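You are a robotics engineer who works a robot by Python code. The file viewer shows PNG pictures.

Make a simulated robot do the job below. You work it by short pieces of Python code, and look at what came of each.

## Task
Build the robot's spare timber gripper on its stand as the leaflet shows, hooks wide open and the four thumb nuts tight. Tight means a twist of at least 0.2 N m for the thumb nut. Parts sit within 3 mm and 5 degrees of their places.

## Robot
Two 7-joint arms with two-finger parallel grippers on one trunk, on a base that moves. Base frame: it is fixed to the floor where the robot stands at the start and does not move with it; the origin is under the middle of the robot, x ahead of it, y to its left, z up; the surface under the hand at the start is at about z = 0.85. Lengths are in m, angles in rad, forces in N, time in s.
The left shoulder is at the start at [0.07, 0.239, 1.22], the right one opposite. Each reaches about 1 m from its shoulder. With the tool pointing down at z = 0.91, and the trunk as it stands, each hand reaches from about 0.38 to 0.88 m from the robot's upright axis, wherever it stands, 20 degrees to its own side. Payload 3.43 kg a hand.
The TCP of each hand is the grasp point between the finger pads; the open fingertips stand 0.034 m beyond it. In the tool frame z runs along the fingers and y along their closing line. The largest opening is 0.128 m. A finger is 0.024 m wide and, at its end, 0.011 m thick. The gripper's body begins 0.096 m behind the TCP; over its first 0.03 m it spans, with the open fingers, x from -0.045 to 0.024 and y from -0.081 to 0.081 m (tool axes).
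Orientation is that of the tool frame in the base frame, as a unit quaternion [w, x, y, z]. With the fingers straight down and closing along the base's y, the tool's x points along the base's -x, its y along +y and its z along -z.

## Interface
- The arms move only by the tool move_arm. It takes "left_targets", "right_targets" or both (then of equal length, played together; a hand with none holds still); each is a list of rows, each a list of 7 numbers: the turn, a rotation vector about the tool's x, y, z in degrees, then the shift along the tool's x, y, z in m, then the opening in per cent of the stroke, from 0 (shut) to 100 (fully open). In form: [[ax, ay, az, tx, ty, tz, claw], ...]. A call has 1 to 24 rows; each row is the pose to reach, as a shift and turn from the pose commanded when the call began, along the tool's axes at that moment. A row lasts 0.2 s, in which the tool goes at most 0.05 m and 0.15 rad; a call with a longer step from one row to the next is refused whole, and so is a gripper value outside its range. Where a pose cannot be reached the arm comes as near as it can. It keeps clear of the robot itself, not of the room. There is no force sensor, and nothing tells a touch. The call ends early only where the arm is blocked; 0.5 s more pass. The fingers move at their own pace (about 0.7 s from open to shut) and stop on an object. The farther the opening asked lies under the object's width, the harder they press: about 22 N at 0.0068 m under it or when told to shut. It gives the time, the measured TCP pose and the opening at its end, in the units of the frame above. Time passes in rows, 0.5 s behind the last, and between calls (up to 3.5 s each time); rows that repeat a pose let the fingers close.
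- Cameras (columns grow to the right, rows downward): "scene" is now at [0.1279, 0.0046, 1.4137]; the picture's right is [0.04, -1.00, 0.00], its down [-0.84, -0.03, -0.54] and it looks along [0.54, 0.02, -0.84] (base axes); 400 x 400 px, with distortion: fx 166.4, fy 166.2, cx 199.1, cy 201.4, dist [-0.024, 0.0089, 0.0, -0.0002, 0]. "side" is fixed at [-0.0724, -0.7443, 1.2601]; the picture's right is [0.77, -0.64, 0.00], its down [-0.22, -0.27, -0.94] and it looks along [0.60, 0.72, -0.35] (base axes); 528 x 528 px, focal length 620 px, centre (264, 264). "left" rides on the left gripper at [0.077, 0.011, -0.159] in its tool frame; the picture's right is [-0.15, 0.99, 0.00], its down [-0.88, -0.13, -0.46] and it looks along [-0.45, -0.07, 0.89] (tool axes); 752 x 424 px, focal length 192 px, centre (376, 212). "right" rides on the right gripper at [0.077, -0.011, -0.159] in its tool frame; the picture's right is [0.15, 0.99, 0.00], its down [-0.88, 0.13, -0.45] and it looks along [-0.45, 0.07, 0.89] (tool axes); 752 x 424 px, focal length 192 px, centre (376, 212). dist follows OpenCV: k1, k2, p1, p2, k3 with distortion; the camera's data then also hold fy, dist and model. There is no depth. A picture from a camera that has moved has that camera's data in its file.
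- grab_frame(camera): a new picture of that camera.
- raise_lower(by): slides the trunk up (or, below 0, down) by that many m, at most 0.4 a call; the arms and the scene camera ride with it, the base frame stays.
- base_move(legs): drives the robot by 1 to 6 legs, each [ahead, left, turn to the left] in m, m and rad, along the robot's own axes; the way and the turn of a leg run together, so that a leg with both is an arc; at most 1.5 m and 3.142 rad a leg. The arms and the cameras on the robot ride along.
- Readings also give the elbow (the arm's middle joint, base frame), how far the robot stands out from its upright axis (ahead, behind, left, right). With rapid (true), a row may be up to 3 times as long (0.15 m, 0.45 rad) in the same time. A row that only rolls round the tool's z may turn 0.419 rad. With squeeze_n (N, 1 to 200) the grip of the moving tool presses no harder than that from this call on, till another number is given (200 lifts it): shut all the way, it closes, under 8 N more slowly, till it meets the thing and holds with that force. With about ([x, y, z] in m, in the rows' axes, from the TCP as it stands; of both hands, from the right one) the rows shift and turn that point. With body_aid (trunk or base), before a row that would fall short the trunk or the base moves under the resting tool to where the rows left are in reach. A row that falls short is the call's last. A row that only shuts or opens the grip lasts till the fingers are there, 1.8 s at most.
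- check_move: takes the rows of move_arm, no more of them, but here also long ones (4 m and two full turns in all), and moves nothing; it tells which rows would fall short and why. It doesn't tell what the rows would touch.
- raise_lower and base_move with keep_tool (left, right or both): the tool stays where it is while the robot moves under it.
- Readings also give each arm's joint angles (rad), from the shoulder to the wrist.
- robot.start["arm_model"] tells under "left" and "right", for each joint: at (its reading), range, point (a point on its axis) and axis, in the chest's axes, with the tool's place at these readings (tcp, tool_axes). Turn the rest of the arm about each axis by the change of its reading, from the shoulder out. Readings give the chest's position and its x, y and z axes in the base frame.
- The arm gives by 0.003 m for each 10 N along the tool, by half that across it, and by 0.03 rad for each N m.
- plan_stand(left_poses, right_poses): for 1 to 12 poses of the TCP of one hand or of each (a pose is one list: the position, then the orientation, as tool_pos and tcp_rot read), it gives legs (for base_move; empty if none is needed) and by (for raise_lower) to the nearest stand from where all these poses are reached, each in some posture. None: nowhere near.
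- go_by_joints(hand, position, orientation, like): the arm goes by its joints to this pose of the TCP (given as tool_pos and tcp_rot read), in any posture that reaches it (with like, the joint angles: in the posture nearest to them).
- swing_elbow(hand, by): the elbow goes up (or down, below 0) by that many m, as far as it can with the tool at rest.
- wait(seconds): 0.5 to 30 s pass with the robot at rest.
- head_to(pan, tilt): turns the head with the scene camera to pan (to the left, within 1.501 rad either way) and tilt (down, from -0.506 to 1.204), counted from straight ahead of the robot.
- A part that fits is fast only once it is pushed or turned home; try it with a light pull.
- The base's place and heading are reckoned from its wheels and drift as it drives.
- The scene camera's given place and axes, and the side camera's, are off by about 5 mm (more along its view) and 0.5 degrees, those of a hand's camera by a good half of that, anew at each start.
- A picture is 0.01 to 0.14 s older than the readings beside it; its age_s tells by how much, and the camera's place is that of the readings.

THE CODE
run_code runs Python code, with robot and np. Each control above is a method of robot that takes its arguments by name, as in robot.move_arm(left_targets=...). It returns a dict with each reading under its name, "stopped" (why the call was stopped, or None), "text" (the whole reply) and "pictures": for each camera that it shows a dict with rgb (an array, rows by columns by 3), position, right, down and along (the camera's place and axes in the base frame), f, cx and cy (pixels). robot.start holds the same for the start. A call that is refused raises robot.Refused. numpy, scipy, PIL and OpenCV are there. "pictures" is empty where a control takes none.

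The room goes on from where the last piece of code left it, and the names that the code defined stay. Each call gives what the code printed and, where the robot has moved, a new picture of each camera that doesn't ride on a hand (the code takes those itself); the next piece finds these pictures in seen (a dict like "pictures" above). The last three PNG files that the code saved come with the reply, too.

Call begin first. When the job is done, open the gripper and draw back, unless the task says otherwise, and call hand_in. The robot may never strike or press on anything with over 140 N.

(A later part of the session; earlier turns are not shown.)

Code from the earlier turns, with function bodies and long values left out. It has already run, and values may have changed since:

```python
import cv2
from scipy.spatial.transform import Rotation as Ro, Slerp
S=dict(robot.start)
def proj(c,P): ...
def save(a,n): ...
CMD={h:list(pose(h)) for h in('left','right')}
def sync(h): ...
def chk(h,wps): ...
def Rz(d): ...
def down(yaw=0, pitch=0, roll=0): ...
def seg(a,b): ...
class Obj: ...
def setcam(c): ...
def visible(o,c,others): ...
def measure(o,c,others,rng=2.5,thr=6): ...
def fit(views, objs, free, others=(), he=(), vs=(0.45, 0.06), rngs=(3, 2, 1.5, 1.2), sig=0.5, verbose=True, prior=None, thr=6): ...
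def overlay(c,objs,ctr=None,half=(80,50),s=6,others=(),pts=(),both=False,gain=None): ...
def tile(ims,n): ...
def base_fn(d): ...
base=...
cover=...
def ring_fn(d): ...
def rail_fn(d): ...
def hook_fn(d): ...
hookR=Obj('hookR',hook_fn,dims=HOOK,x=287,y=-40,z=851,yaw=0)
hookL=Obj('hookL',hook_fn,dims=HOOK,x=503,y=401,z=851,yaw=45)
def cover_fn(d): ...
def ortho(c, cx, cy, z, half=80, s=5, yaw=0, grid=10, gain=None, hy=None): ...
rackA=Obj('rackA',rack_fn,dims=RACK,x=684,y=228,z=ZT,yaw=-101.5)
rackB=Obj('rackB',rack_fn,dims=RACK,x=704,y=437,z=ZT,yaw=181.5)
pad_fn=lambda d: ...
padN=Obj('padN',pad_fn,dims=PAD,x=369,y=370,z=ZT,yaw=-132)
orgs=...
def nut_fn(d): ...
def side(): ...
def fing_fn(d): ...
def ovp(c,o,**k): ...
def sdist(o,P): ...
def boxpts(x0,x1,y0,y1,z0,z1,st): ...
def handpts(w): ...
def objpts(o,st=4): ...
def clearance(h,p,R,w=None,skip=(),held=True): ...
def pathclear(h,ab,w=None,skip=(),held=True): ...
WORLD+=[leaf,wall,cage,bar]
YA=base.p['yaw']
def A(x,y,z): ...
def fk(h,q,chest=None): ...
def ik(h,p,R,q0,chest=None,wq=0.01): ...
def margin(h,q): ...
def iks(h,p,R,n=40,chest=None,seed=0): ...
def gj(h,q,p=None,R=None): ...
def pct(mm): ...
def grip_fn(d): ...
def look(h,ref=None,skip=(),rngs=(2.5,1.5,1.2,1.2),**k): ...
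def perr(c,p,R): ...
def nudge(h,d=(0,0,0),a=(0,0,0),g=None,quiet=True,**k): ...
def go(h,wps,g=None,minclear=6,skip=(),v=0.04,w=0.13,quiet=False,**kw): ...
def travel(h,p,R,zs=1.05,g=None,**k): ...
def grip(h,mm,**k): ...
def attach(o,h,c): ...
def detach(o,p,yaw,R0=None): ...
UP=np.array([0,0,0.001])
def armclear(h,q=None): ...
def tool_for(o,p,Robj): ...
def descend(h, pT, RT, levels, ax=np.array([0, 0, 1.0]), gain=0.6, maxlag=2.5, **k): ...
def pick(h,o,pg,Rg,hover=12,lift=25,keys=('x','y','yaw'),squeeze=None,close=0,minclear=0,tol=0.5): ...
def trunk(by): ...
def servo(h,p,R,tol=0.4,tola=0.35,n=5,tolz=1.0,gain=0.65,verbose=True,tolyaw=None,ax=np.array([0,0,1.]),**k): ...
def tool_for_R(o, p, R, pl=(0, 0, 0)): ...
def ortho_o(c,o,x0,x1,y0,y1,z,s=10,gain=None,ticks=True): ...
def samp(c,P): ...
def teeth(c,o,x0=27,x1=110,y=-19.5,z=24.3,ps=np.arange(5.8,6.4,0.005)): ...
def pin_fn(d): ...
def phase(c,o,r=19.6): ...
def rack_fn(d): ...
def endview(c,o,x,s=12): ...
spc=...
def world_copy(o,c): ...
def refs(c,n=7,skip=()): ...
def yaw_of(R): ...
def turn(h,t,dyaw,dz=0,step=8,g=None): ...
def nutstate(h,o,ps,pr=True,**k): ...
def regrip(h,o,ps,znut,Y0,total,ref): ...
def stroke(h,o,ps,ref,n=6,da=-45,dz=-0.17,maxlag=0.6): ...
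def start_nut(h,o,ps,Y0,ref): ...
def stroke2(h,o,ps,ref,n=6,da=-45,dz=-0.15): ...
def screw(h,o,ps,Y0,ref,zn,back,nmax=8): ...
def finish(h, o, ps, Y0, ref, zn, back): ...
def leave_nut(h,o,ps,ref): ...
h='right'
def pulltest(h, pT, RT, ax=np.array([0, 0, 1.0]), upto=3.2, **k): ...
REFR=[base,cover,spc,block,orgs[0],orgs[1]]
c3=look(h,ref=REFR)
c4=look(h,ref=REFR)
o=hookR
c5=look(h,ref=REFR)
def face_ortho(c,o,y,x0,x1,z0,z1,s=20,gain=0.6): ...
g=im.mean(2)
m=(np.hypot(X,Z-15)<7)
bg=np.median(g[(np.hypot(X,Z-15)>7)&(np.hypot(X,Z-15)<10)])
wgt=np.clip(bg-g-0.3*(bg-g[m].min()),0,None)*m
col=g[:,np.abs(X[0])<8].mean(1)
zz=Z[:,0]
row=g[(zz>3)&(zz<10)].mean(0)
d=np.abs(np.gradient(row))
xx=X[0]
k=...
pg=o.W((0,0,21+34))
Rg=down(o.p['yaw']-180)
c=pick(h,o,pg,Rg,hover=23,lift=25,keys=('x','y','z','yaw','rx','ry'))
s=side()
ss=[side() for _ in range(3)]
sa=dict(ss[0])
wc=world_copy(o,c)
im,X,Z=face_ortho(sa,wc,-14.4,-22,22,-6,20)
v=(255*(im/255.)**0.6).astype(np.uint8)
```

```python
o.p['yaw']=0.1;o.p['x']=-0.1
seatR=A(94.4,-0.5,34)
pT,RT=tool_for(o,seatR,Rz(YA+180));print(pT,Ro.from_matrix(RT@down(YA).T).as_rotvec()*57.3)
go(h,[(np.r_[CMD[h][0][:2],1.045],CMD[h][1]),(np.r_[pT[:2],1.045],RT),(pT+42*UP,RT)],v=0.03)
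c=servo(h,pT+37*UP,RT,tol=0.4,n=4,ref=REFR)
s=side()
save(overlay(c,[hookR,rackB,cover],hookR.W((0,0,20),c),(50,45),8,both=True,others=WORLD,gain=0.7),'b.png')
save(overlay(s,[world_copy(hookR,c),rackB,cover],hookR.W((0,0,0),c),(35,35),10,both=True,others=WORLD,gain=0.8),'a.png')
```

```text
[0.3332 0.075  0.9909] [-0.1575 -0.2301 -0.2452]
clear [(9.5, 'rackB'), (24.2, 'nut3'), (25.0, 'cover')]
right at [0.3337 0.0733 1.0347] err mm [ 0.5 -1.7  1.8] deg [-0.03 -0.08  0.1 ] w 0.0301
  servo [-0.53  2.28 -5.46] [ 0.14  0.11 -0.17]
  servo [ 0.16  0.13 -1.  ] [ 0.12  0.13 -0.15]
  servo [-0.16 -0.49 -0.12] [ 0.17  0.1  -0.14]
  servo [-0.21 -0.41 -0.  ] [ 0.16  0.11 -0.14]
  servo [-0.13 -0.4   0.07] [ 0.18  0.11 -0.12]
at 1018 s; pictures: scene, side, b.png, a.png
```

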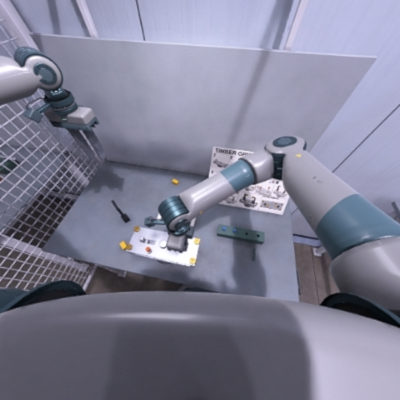

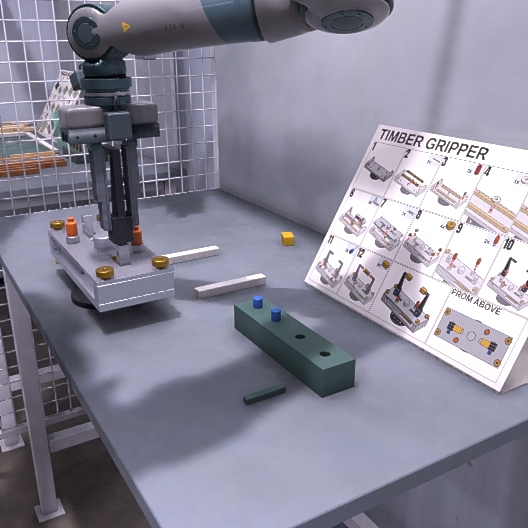

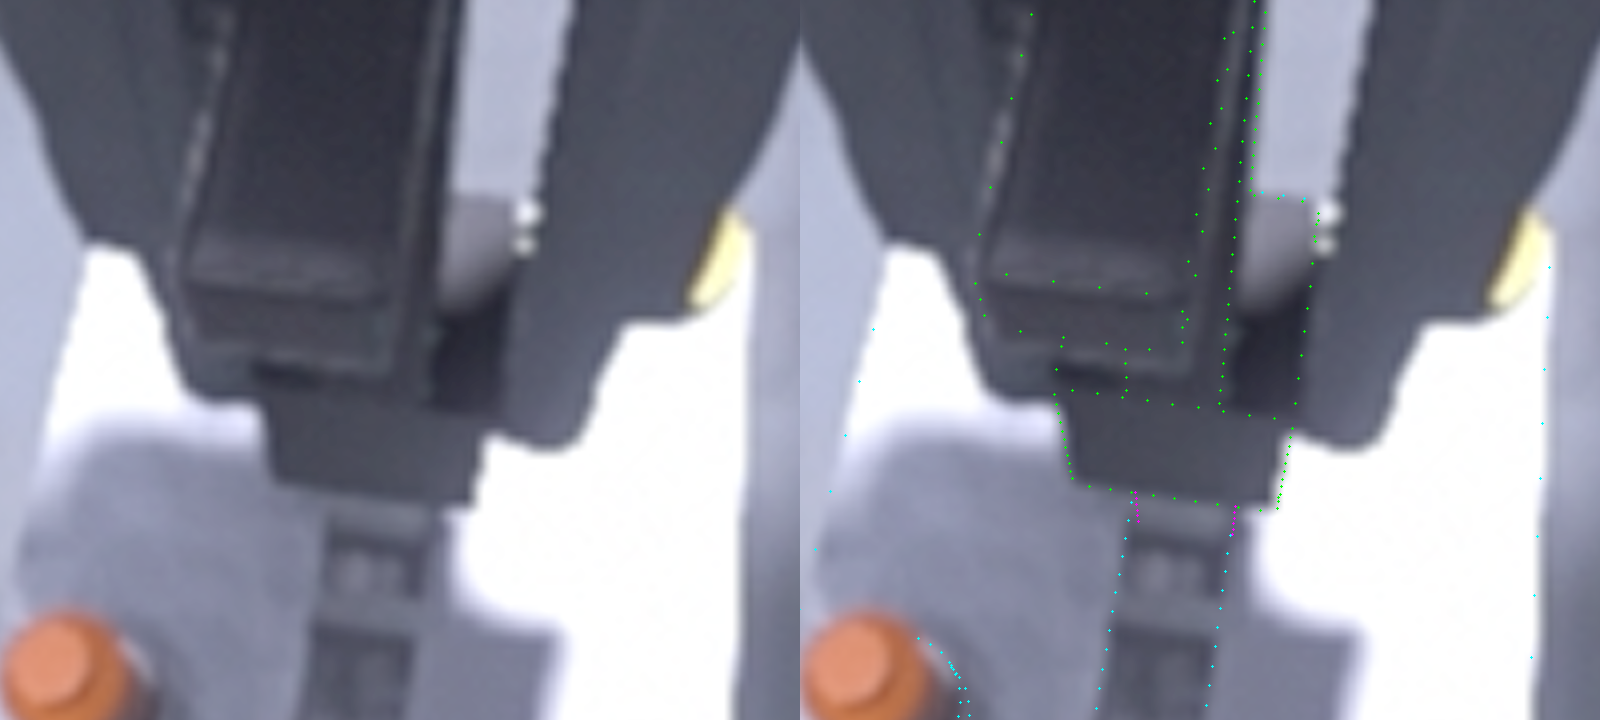

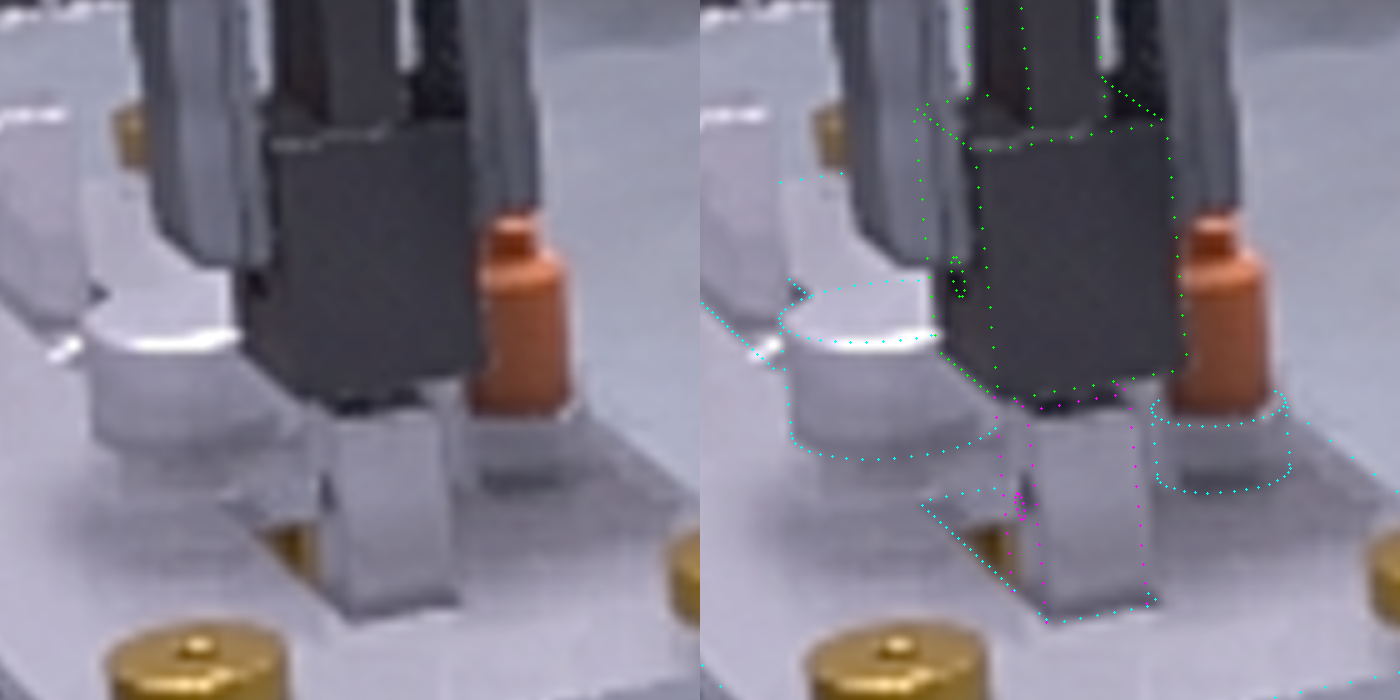

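```python
seatR=A(94.5,-0.25,34)
pT,RT=tool_for(o,seatR,Rz(YA+180))
c,lag=descend(h,pT,RT,[35,33,31,29,27,24,20,15,10,5,2],ref=REFR)
s=side()
save(overlay(s,[world_copy(hookR,c),rackB,cover],hookR.W((0,0,10),c),(35,35),10,both=True,others=WORLD,gain=0.8),'a.png')
```

```text
aim 35.0 at 34.38 lag -0.62 lat [0.64 0.48 0.  ] ang [ 0.13  0.17 -0.15] w 0.0301
  aim 33.0 at 33.50 lag 0.50 lat [0.33 0.34 0.  ] ang [ 0.14  0.1  -0.12] w 0.0301
  aim 31.0 at 30.77 lag -0.23 lat [ 0.1  -0.45  0.  ] ang [ 0.17  0.13 -0.17] w 0.0301
  aim 29.0 at 28.42 lag -0.58 lat [ 0.12 -0.3   0.  ] ang [ 0.15  0.19 -0.13] w 0.0301
  aim 27.0 at 27.44 lag 0.44 lat [-0.23 -0.27  0.  ] ang [ 0.1  0.1 -0.1] w 0.0301
  aim 24.0 at 24.01 lag 0.01 lat [0.08 0.55 0.  ] ang [-0.01  0.15 -0.16] w 0.0301
  aim 20.0 at 19.50 lag -0.50 lat [-0.34  0.46  0.  ] ang [ 0.07  0.11 -0.13] w 0.0301
  aim 15.0 at 14.06 lag -0.94 lat [0.14 0.43 0.  ] ang [ 0.1   0.17 -0.08] w 0.0301
  aim 10.0 at 8.57 lag -1.43 lat [-0.07 -0.21  0.  ] ang [ 0.21  0.13 -0.13] w 0.0301
  aim 5.0 at 3.69 lag -1.31 lat [-0.27 -0.29  0.  ] ang [ 0.21  0.18 -0.15] w 0.0301
  aim 2.0 at 1.87 lag -0.13 lat [ 0.  -0.1  0. ] ang [ 0.13  0.13 -0.11] w 0.0301
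at 1024 s; pictures: scene, side, a.png
```

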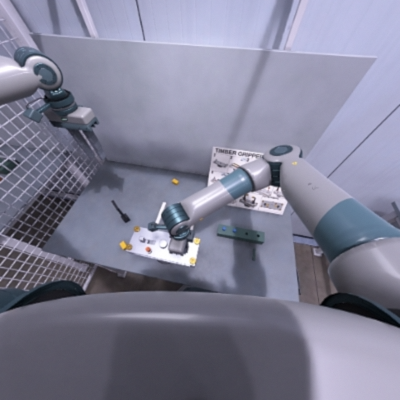

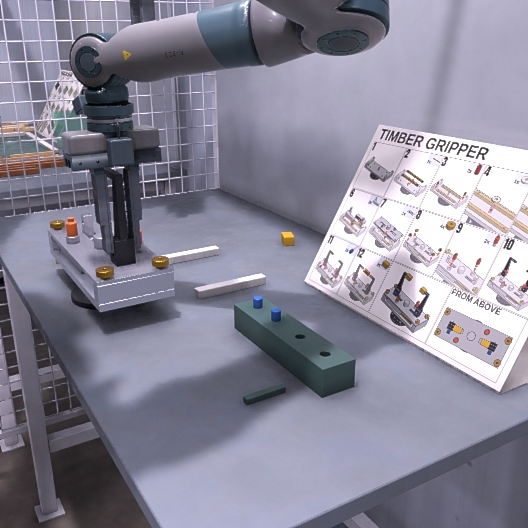

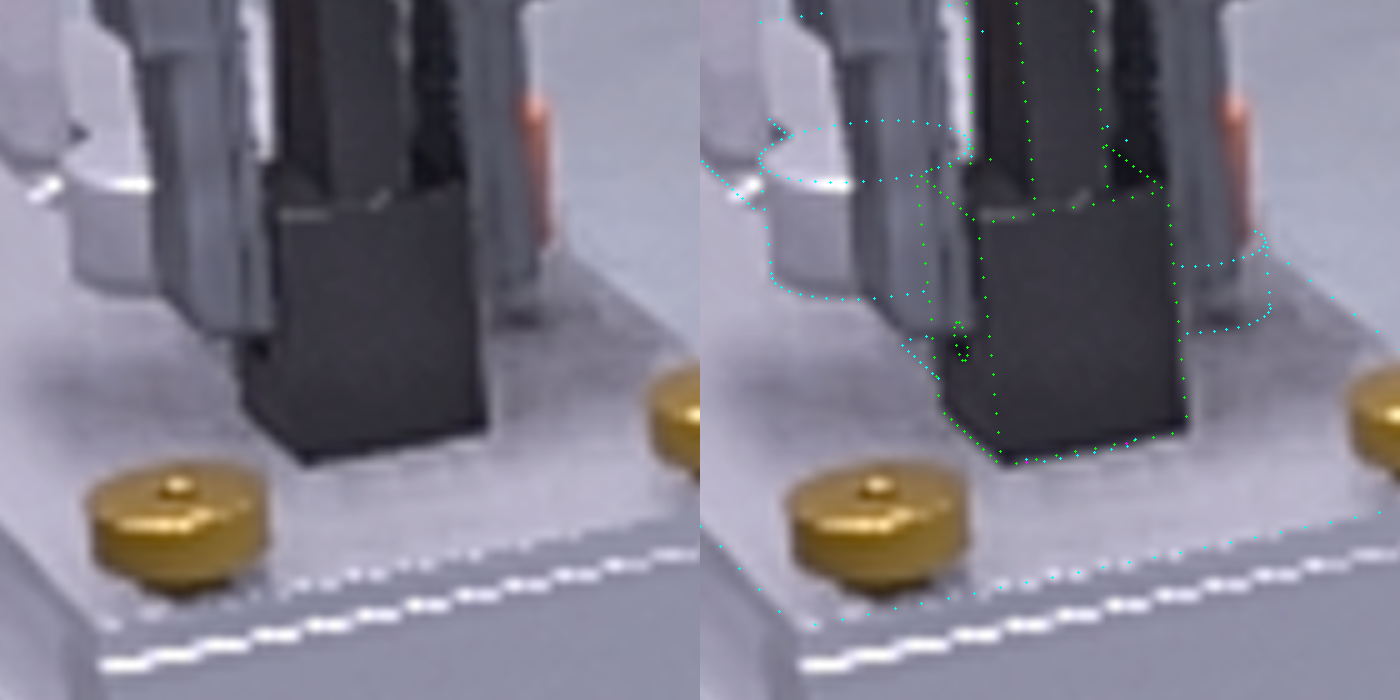

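```python
c,lag=descend(h,pT,RT,[0.5,-1,-2.5,-4],ref=REFR,maxlag=3.5)
print('foot in A',base.L(hookR.W((0,0,0),c)),'top',base.L(hookR.W((0,0,136),c)))
o_=dict(o.p);fit([c],[o],{o:['x','y']},others=WORLD,vs=None,rngs=(2,1.5,1.2));o.p.update(o_)
s=side()
save(overlay(s,[world_copy(hookR,c),rackB,cover],hookR.W((0,0,10),c),(35,35),10,both=True,others=WORLD,gain=0.8),'a.png')
```

```text
aim 0.5 at 1.85 lag 1.35 lat [ 0.03 -0.08  0.  ] ang [ 0.12  0.16 -0.13] w 0.0301
  aim -1.0 at 1.84 lag 2.84 lat [-0.02 -0.07  0.  ] ang [ 0.06  0.09 -0.15] w 0.0301
  aim -2.5 at 1.75 lag 4.25 lat [-0.06 -0.    0.  ] ang [-0.05  0.04 -0.14] w 0.0301
  lagging
foot in A [94.4327 -0.1643 35.7464] top [ 94.5732  -0.2333 171.7463]
n 117 med|r| 0.29
  hookR x=0.03(0.15) y=-0.15(0.05)
at 1025 s; pictures: scene, side, a.png
```

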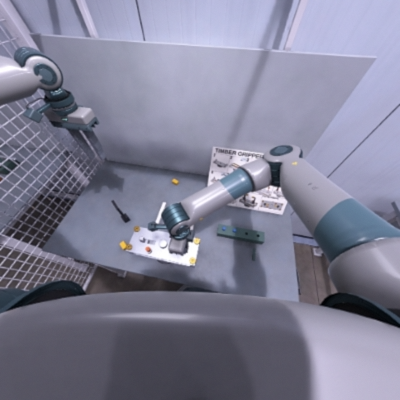

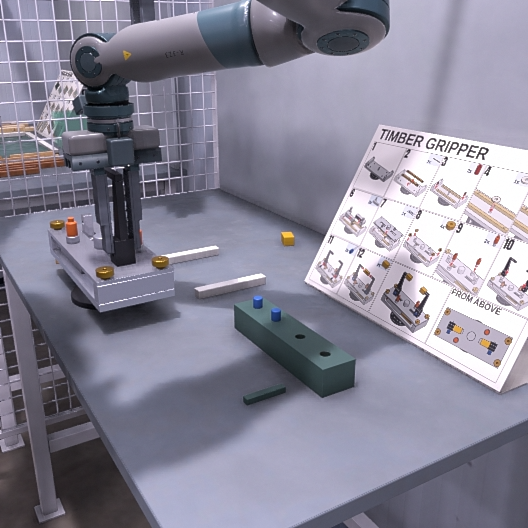

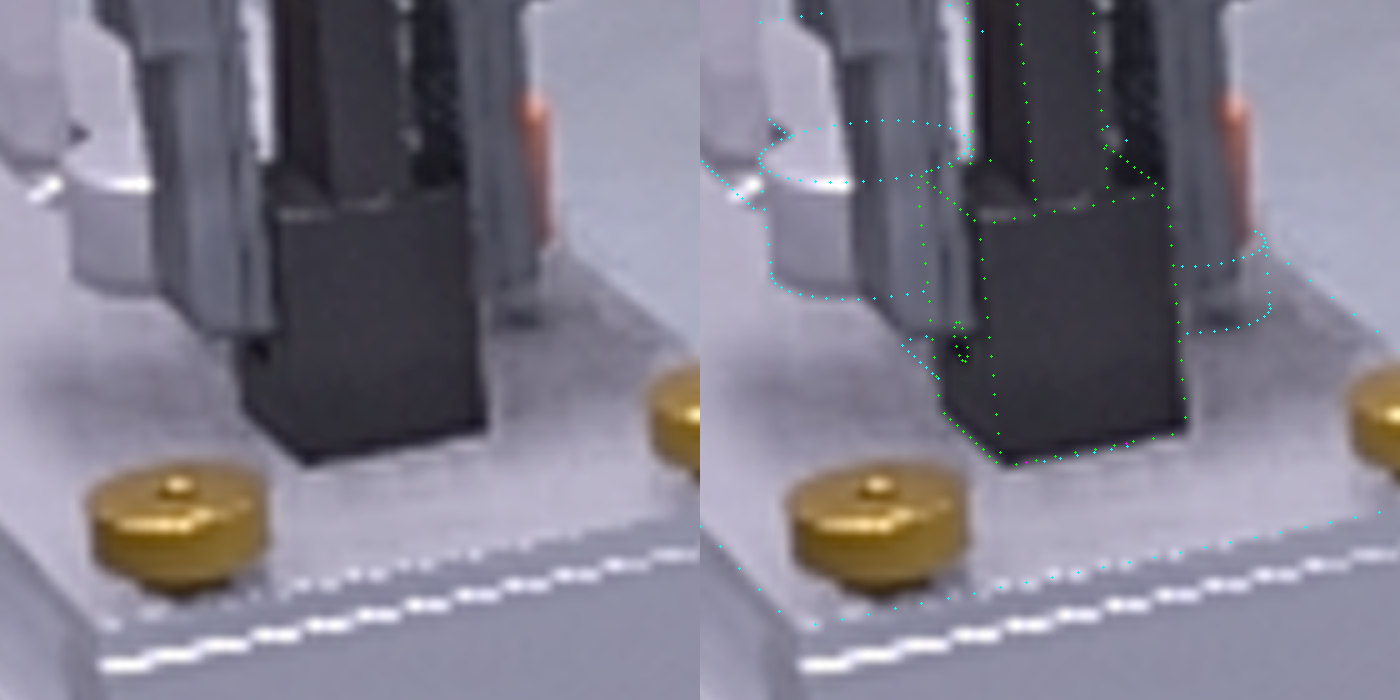

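```python
c,lag=descend(h,pT,RT,[-4.2],ref=REFR,maxlag=7)
ft=hookR.W((0,0,0),c);print(base.L(ft))
m0=np.array(S[h+'_tool_pos']);cur=(CMD[h][0]-m0)[2]*1000
nudge(h,(0,0,-cur),v=0.006)
grip(h,46)
detach(o,ft,YA+180)
c6=look(h,ref=REFR)
nudge(h,(0,0,40),v=0.015)
c7=look(h,ref=REFR)
go(h,[(A(94.5,0,225),CMD[h][1])],v=0.03,minclear=4)
c8=look(h,ref=REFR)
fit([c6,c7,c8],[hookR]+REFR,{hookR:['x','y','yaw','rx','ry']},others=WORLD)
print(base.L(hookR.W((0,0,0))),base.L(hookR.W((0,0,136))))
s=side()
save(overlay(s,[hookR,cover],hookR.W((0,0,70)),(50,70),6,both=True,others=WORLD,gain=0.8),'a.png')
```

```text
aim -4.2 at -0.12 lag 4.08 lat [0.1  0.06 0.  ] ang [-0.15  0.13 -0.17] w 0.0302
[94.4192 -0.2397 33.8828]
clear [(16.2, 'hookR'), (39.1, 'org0'), (39.8, 'rackB')]
right at [0.3342 0.0725 1.1283] err mm [ 0.3 -2.1  1.2] deg [-0.12 -0.15  0.1 ] w 0.0458
n 2234 med|r| 0.25
  hookR x=333.65(0.08) y=73.87(0.15) yaw=80.52(0.11) rx=-0.12(0.05) ry=0.12(0.10)
[95.24   -0.1149 33.8828] [ 94.9614  -0.4096 169.8822]
at 1030 s; pictures: scene, side, a.png
```

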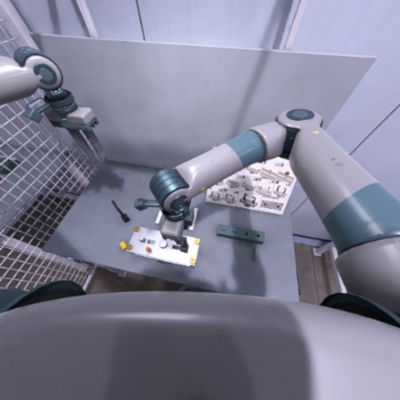

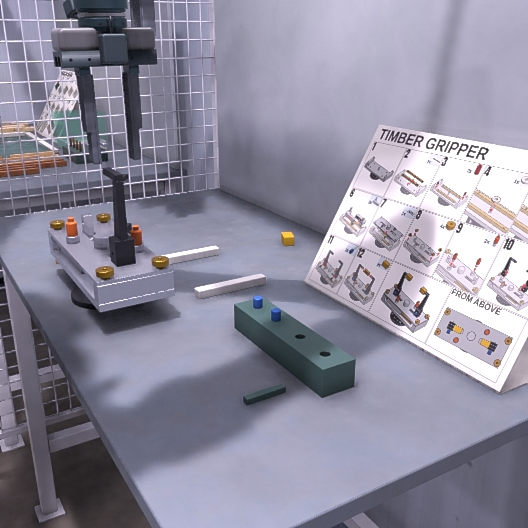

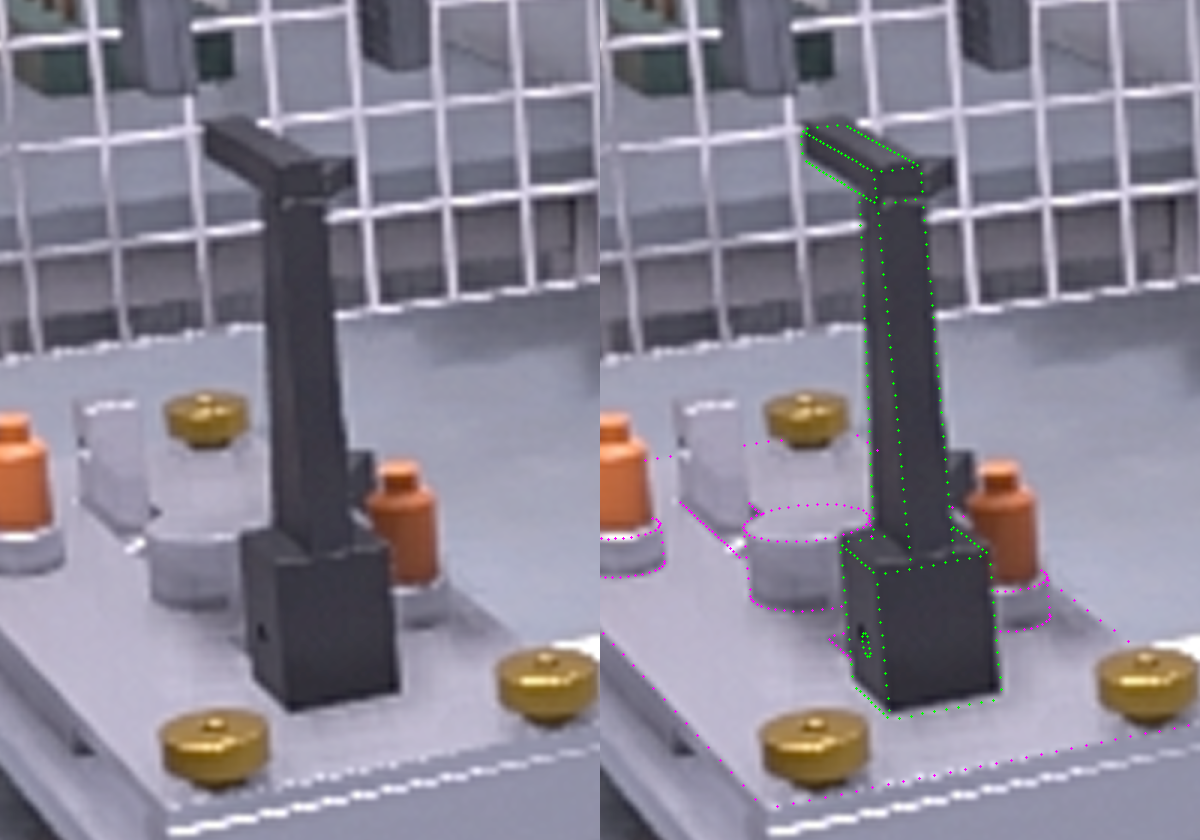

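```python
hookR.p['z']=A(0,0,35.75)[2]*1000
fit([c6,c7,c8],[hookR]+REFR,{hookR:['x','y','yaw','rx','ry']},others=WORLD)
print(base.L(hookR.W((0,0,0))),base.L(hookR.W((0,0,136))))
go(h,[(A(94.5,0,240),down(YA)),(np.array([0.43,-0.22,1.17]),down(YA))],g=pct(30))
h='left';sync(h) if False else None
o=hookL;yw=o.p['yaw'];pg=o.W((0,0,55));Rg=down(yw)
print(CMD[h][0],S['left_joint angles'])
print(clearance(h,pg,Rg,w=46)[:4])
print(chk(h,[(np.r_[pg[:2],1.06],Rg),(pg+60*UP,Rg),(pg,Rg),(pg+135*UP,Rg),(np.array([0.43,0.33,1.04]),down(-30)),(A(-94.7,0,135),down(YA)),(A(-94.7,0,88),down(YA)),(A(-94.7,0,222),down(YA))])['text'])
```

```text
n 2248 med|r| 0.26
  hookR x=333.71(0.08) y=74.37(0.15) yaw=80.60(0.10) rx=-0.15(0.05) ry=-0.03(0.08)
[94.7308 -0.1361 35.75  ] [ 94.7981  -0.4909 171.7495]
clear [(25.4, 'hookR'), (124.8, 'org0'), (129.6, 'rackB')]
right at [ 0.4313 -0.2202  1.1726] err mm [ 1.3 -0.2  2.6] deg [-0.32  0.03  0.43] w 0.0295
[0.58 0.4  1.25] [1.737, 1.065, -1.674, 1.796, 1.658, -1.597, 0.565]
[(8.6, 'hookL'), (21.0, 'table'), (97.6, 'padN'), (103.2, 'nut1')]
left hand would fall short: row 8 (row 8: joint 4 at its end (1 is at the shoulder); short by 0.023 m and 0.0 rad; the last pose is in reach with the trunk moved by -0.2 m; with body_aid the robot looks for a place from which the rows are in reach)
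at 1033 s; pictures: scene, side
```

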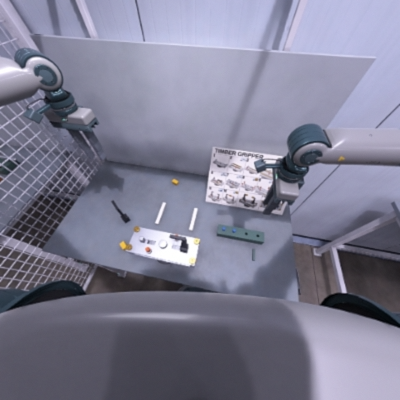

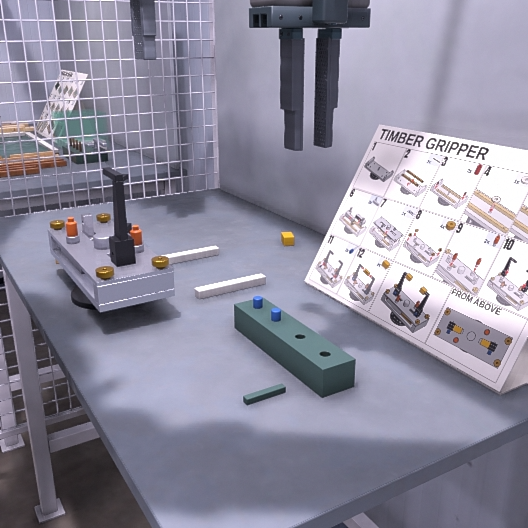

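```python
REFL=[base,cover,spc,padN,orgs[0],orgs[1]]
go(h,[(np.array([0.47,0.31,1.10]),down(-70)),(A(-100,30,135),down(YA)),(A(-94.7,0,113),down(YA))],g=pct(46))
c1=look(h,ref=REFL)
go(h,[(A(-105,20,125),down(YA+40))])
c2=look(h,ref=REFL)
go(h,[(A(-90,10,125),down(YA-35))])
c3=look(h,ref=REFL)
print(armclear(h))
fit([c1,c2,c3],[rackA]+REFL,{rackA:['x','y','pw','PH']},others=WORLD,rngs=(3,2.5,2,1.5))
print('postA',base.L(rackA.W((0,0,60))))
save(np.vstack([overlay(c,[rackA,cover],A(-94.9,0,50),(35,22),10,both=True,others=WORLD,gain=1.5) for c in (c1,c2,c3)]),'a.png')
```

```text
clear [(19.2, 'rackA'), (27.3, 'org1'), (38.4, 'nut1')]
left at [0.3631 0.2609 1.016 ] err mm [-1.  -0.5  0.9] deg [-0.25 -0.06 -0.14] w 0.0459
clear [(17.0, 'rackA'), (27.2, 'org1'), (37.4, 'nut1')]
left at [0.3856 0.2699 1.0288] err mm [0.1 1.6 1.7] deg [0.   0.   0.11] w 0.0459
clear [(23.8, 'rackA'), (37.2, 'org1'), (44.4, 'nut1')]
left at [0.3728 0.2543 1.0284] err mm [-0.4 -0.8  1.3] deg [ 0.17  0.19 -0.17] w 0.0459
[(104, 'cage'), (140, 'hookR'), (212, 'cover')]
n 1694 med|r| 0.23
  rackA x=364.41(0.10) y=261.42(0.18) pw=15.63(0.13) PH=64.23(0.63)
postA [-94.8178   0.3109  60.9056]
at 1041 s; pictures: scene, side, a.png
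```

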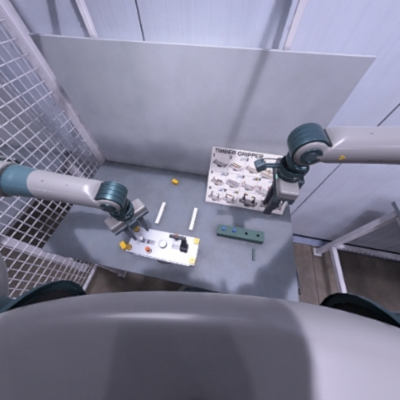

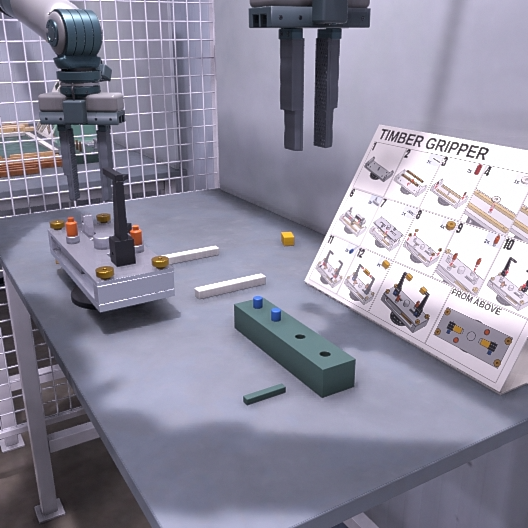

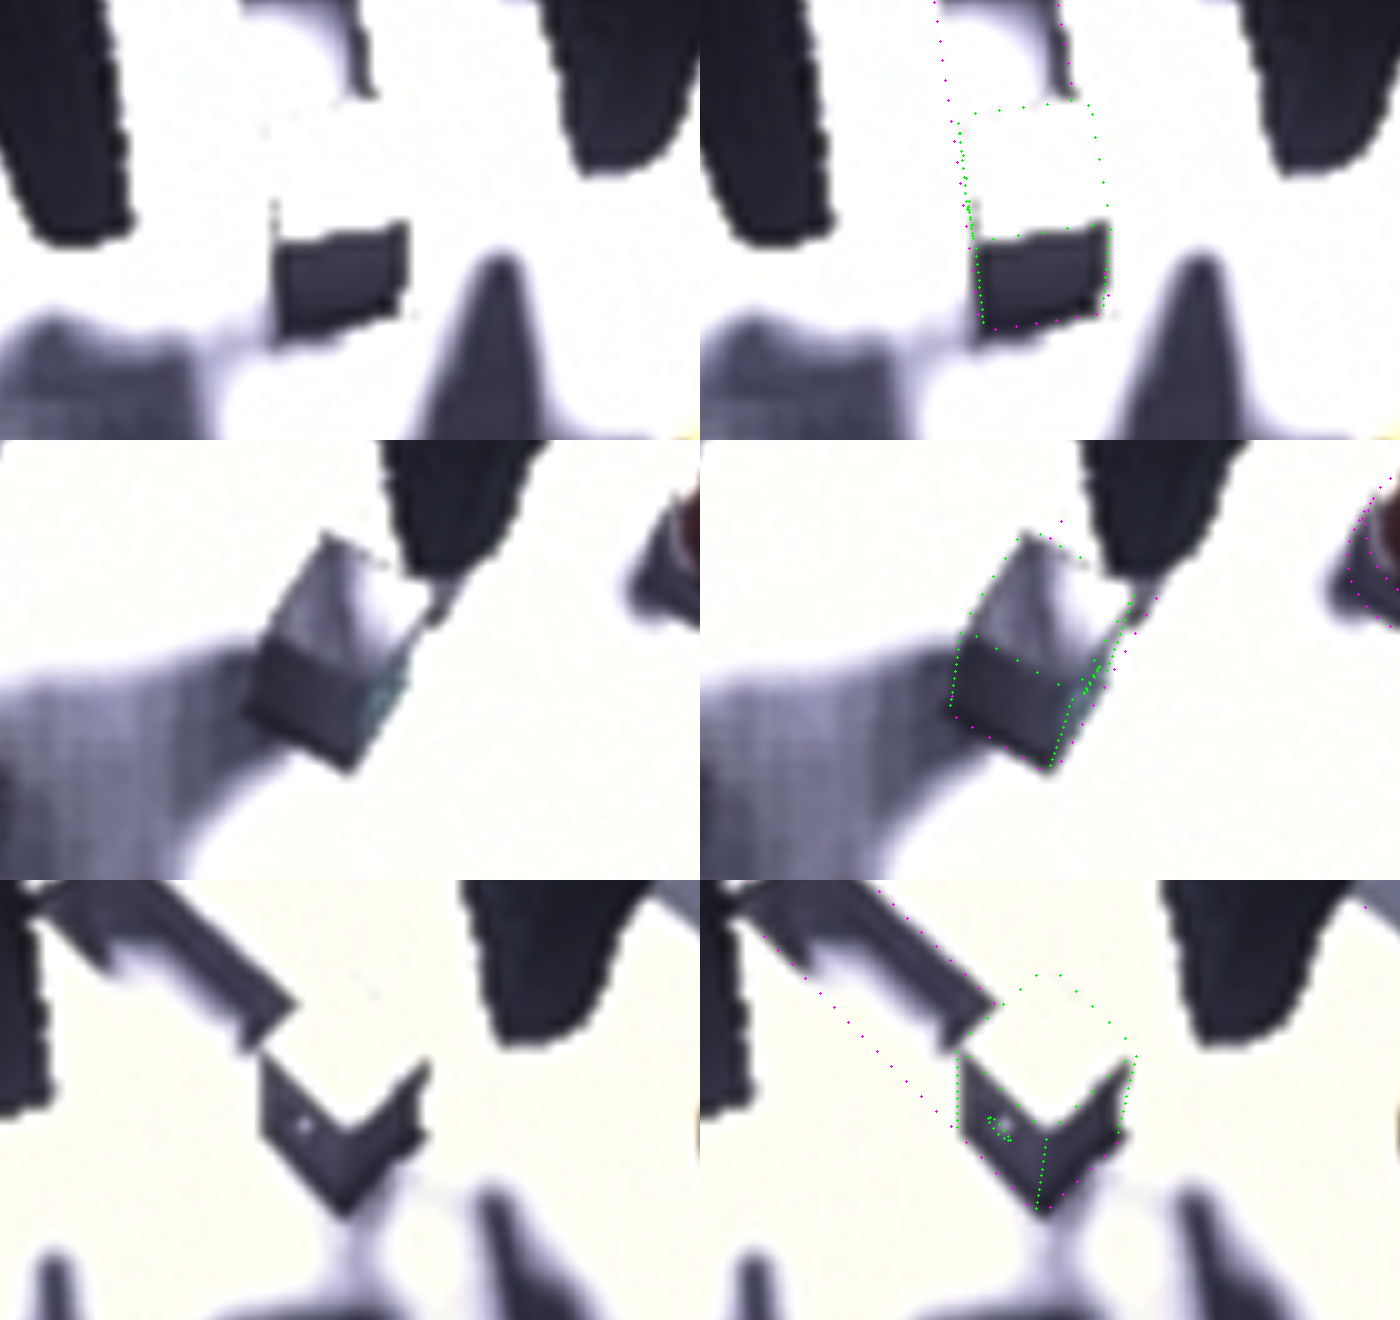

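```python
go(h,[(A(-105,30,150),down(YA)),(np.array([0.46,0.37,1.06]),down(-10))],w=0.14)
c1=look(h,ref=REFL)
go(h,[(np.r_[pg[:2],1.055],Rg)])
c2=look(h,ref=REFL)
fit([c1,c2],[hookL]+REFL,{hookL:['x','y','yaw']},others=WORLD)
pg=o.W((0,0,55));Rg=down(o.p['yaw'])
go(h,[(pg+100*UP,Rg),(pg+24*UP,Rg)],v=0.02)
c3=look(h,ref=REFL)
fit([c1,c2,c3],[hookL]+REFL,{hookL:['x','y','yaw']},others=WORLD)
print(armclear(h))
save(np.vstack([overlay(c,[hookL],hookL.W((0,0,70)),(70,50),5,both=True,others=WORLD,gain=0.6) for c in (c1,c2,c3)]),'b.png')
```

```text
clear [(27.5, 'rackA'), (40.5, 'hookL'), (47.6, 'org1')]
left at [0.4603 0.3714 1.0601] err mm [0.3 1.4 0.1] deg [-0.22  0.13 -0.1 ] w 0.0459
clear [(38.6, 'hookL'), (87.0, 'nut1'), (95.0, 'base')]
left at [0.5012 0.4028 1.0546] err mm [ 0.  -0.8 -0.4] deg [-0.08  0.21 -0.17] w 0.0459
n 1455 med|r| 0.22
  hookL x=501.16(0.17) y=403.91(0.11) yaw=42.10(0.22)
clear [(11.1, 'hookL'), (45.0, 'table'), (101.1, 'padN')]
left at [0.4996 0.4057 0.93  ] err mm [-1.6  1.8  0.8] deg [ 0.07  0.15 -0.27] w 0.0459
n 1854 med|r| 0.22
  hookL x=501.12(0.12) y=403.85(0.08) yaw=42.21(0.18)
[(71, 'hookL'), (85, 'cage'), (158, 'base')]
at 1049 s; pictures: scene, side, b.png
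```

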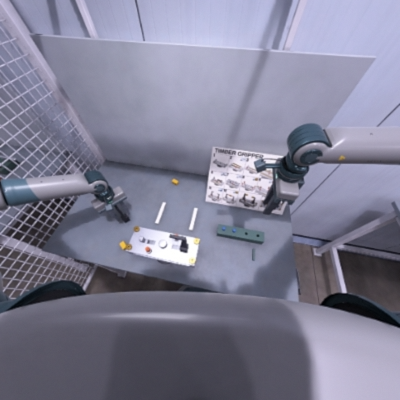

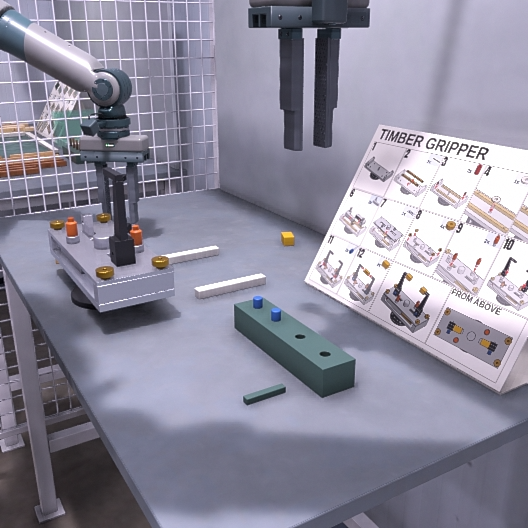

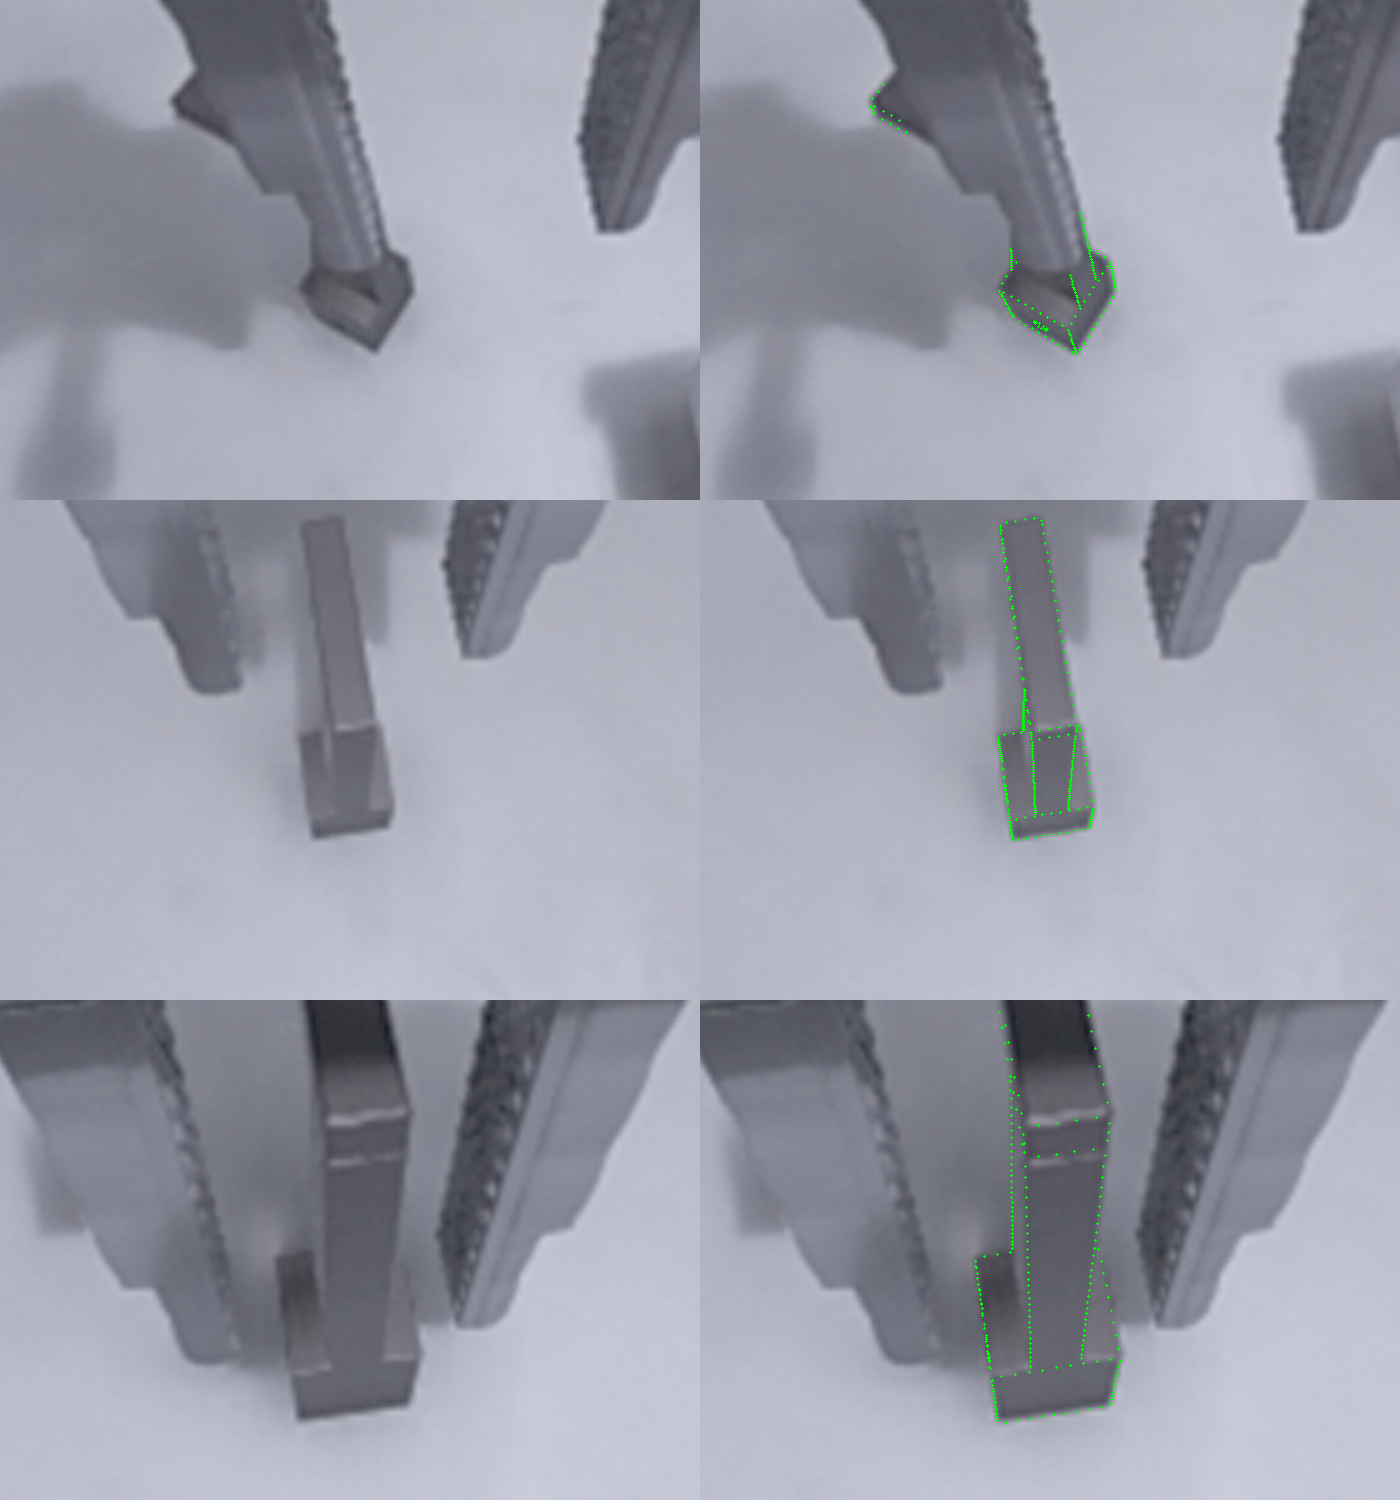

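```python
pg=o.W((0,0,55));Rg=down(o.p['yaw'])
c=pick(h,o,pg,Rg,hover=23,lift=25,keys=('x','y','yaw','rx','ry'))
print(o.local()[1])
save(overlay(c,[o],o.W((0,0,70),c),(70,60),6,both=True,others=WORLD,gain=0.6),'b.png')
```

```text
servo [ 0.63 -1.2  -1.35] [ 0.06 -0.14  0.51]
  servo [-0.49  0.55 -0.48] [ 0.09 -0.11 -0.03]
  servo [0.26 0.18 0.15] [ 0.08 -0.21 -0.06]
at grasp [-0.1099 -1.1391 -0.8854] [ 0.1372 -0.2505 -0.0994]
at grasp [-0.2462  0.0501 -0.3074] [ 0.0527 -0.1233 -0.1727]
gripped 30.099999999999998 [-0.2552  0.458  -0.1949] [ 0.0979 -0.169  -0.0744]
expected [-0.3   0.47 55.19] w 0.0301
n 147 med|r| 0.19
  hookL x=-0.83(0.19) y=0.11(0.12) yaw=0.45(0.30) rx=-0.00(0.08) ry=-0.35(0.12)
[[-0.9999  0.0065  0.0095]
 [ 0.0065  1.      0.0007]
 [-0.0095  0.0008 -1.    ]]
at 1053 s; pictures: scene, side, b.png
```

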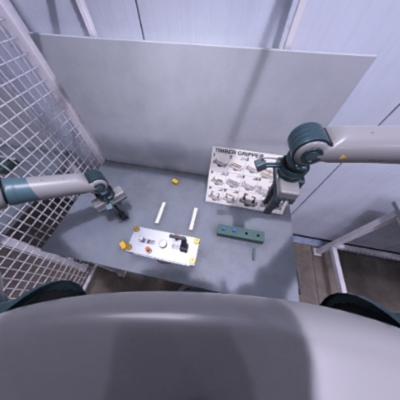

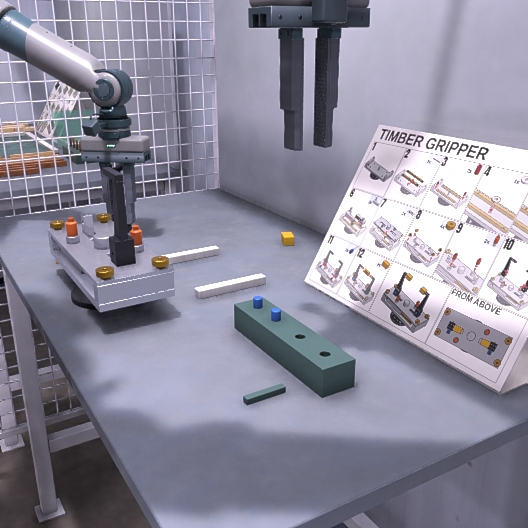

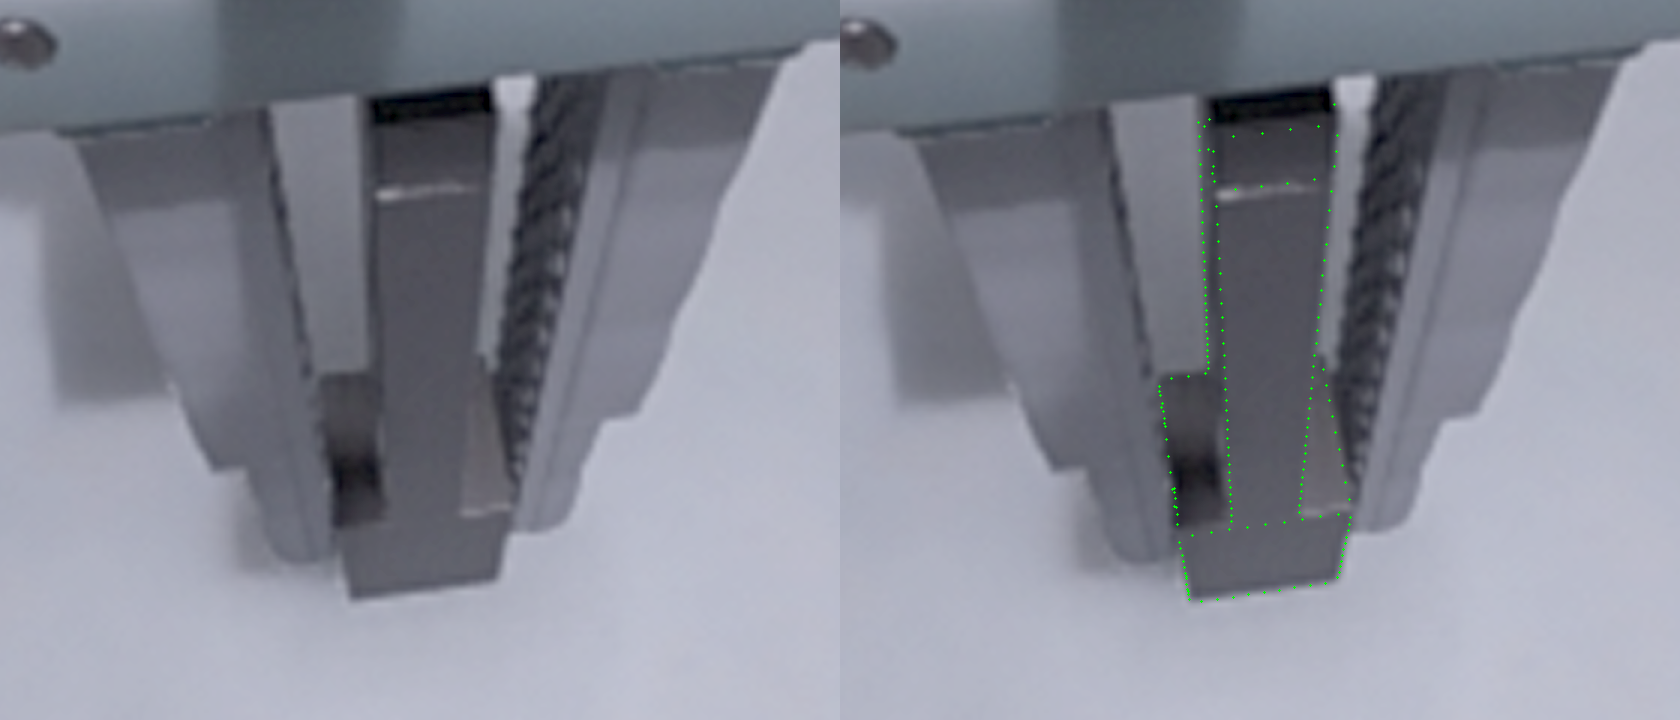

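```python
o.p.update(x=-0.45,y=0.05,ry=-0.08,yaw=0.1,rx=0)
seatL=A(-94.8,0.25,35.8)
pT,RT=tool_for(o,seatL,Rz(YA));print(pT,Ro.from_matrix(RT@down(YA).T).as_rotvec()*57.3)
go(h,[(np.r_[CMD[h][0][:2],1.04],CMD[h][1]),(np.array([0.43,0.33,1.04]),down(-30)),(pT+46*UP,RT),(pT+39*UP,RT)],v=0.03)
c=servo(h,pT+35*UP,RT,tol=0.4,n=4,ref=REFL)
s=side()
save(overlay(c,[o,rackA,cover],o.W((0,0,20),c),(50,45),8,both=True,others=WORLD,gain=0.7),'b.png')
save(overlay(s,[world_copy(o,c),rackA,cover],o.W((0,0,0),c),(30,30),12,both=True,others=WORLD,gain=0.8),'a.png')
```

```text
[0.3643 0.2616 0.9931] [ 0.2609 -0.0839 -0.0256]
clear [(9.7, 'rackA'), (30.9, 'org1'), (33.2, 'table')]
left at [0.3635 0.263  1.0327] err mm [-0.8  1.4  0.6] deg [-0.25  0.25 -0.03] w 0.0301
  servo [ 0.77 -0.58 -5.28] [ 0.3  -0.27  0.07]
  servo [-0.6   0.67 -0.99] [ 0.28 -0.23 -0.06]
  servo [-0.3   0.77 -0.99] [ 0.29 -0.22 -0.04]
  servo [ 0.41 -0.17 -0.66] [ 0.3  -0.15  0.  ]
  servo [ 0.59 -0.33 -0.62] [ 0.3  -0.17  0.  ]
at 1061 s; pictures: scene, side, b.png, a.png
```

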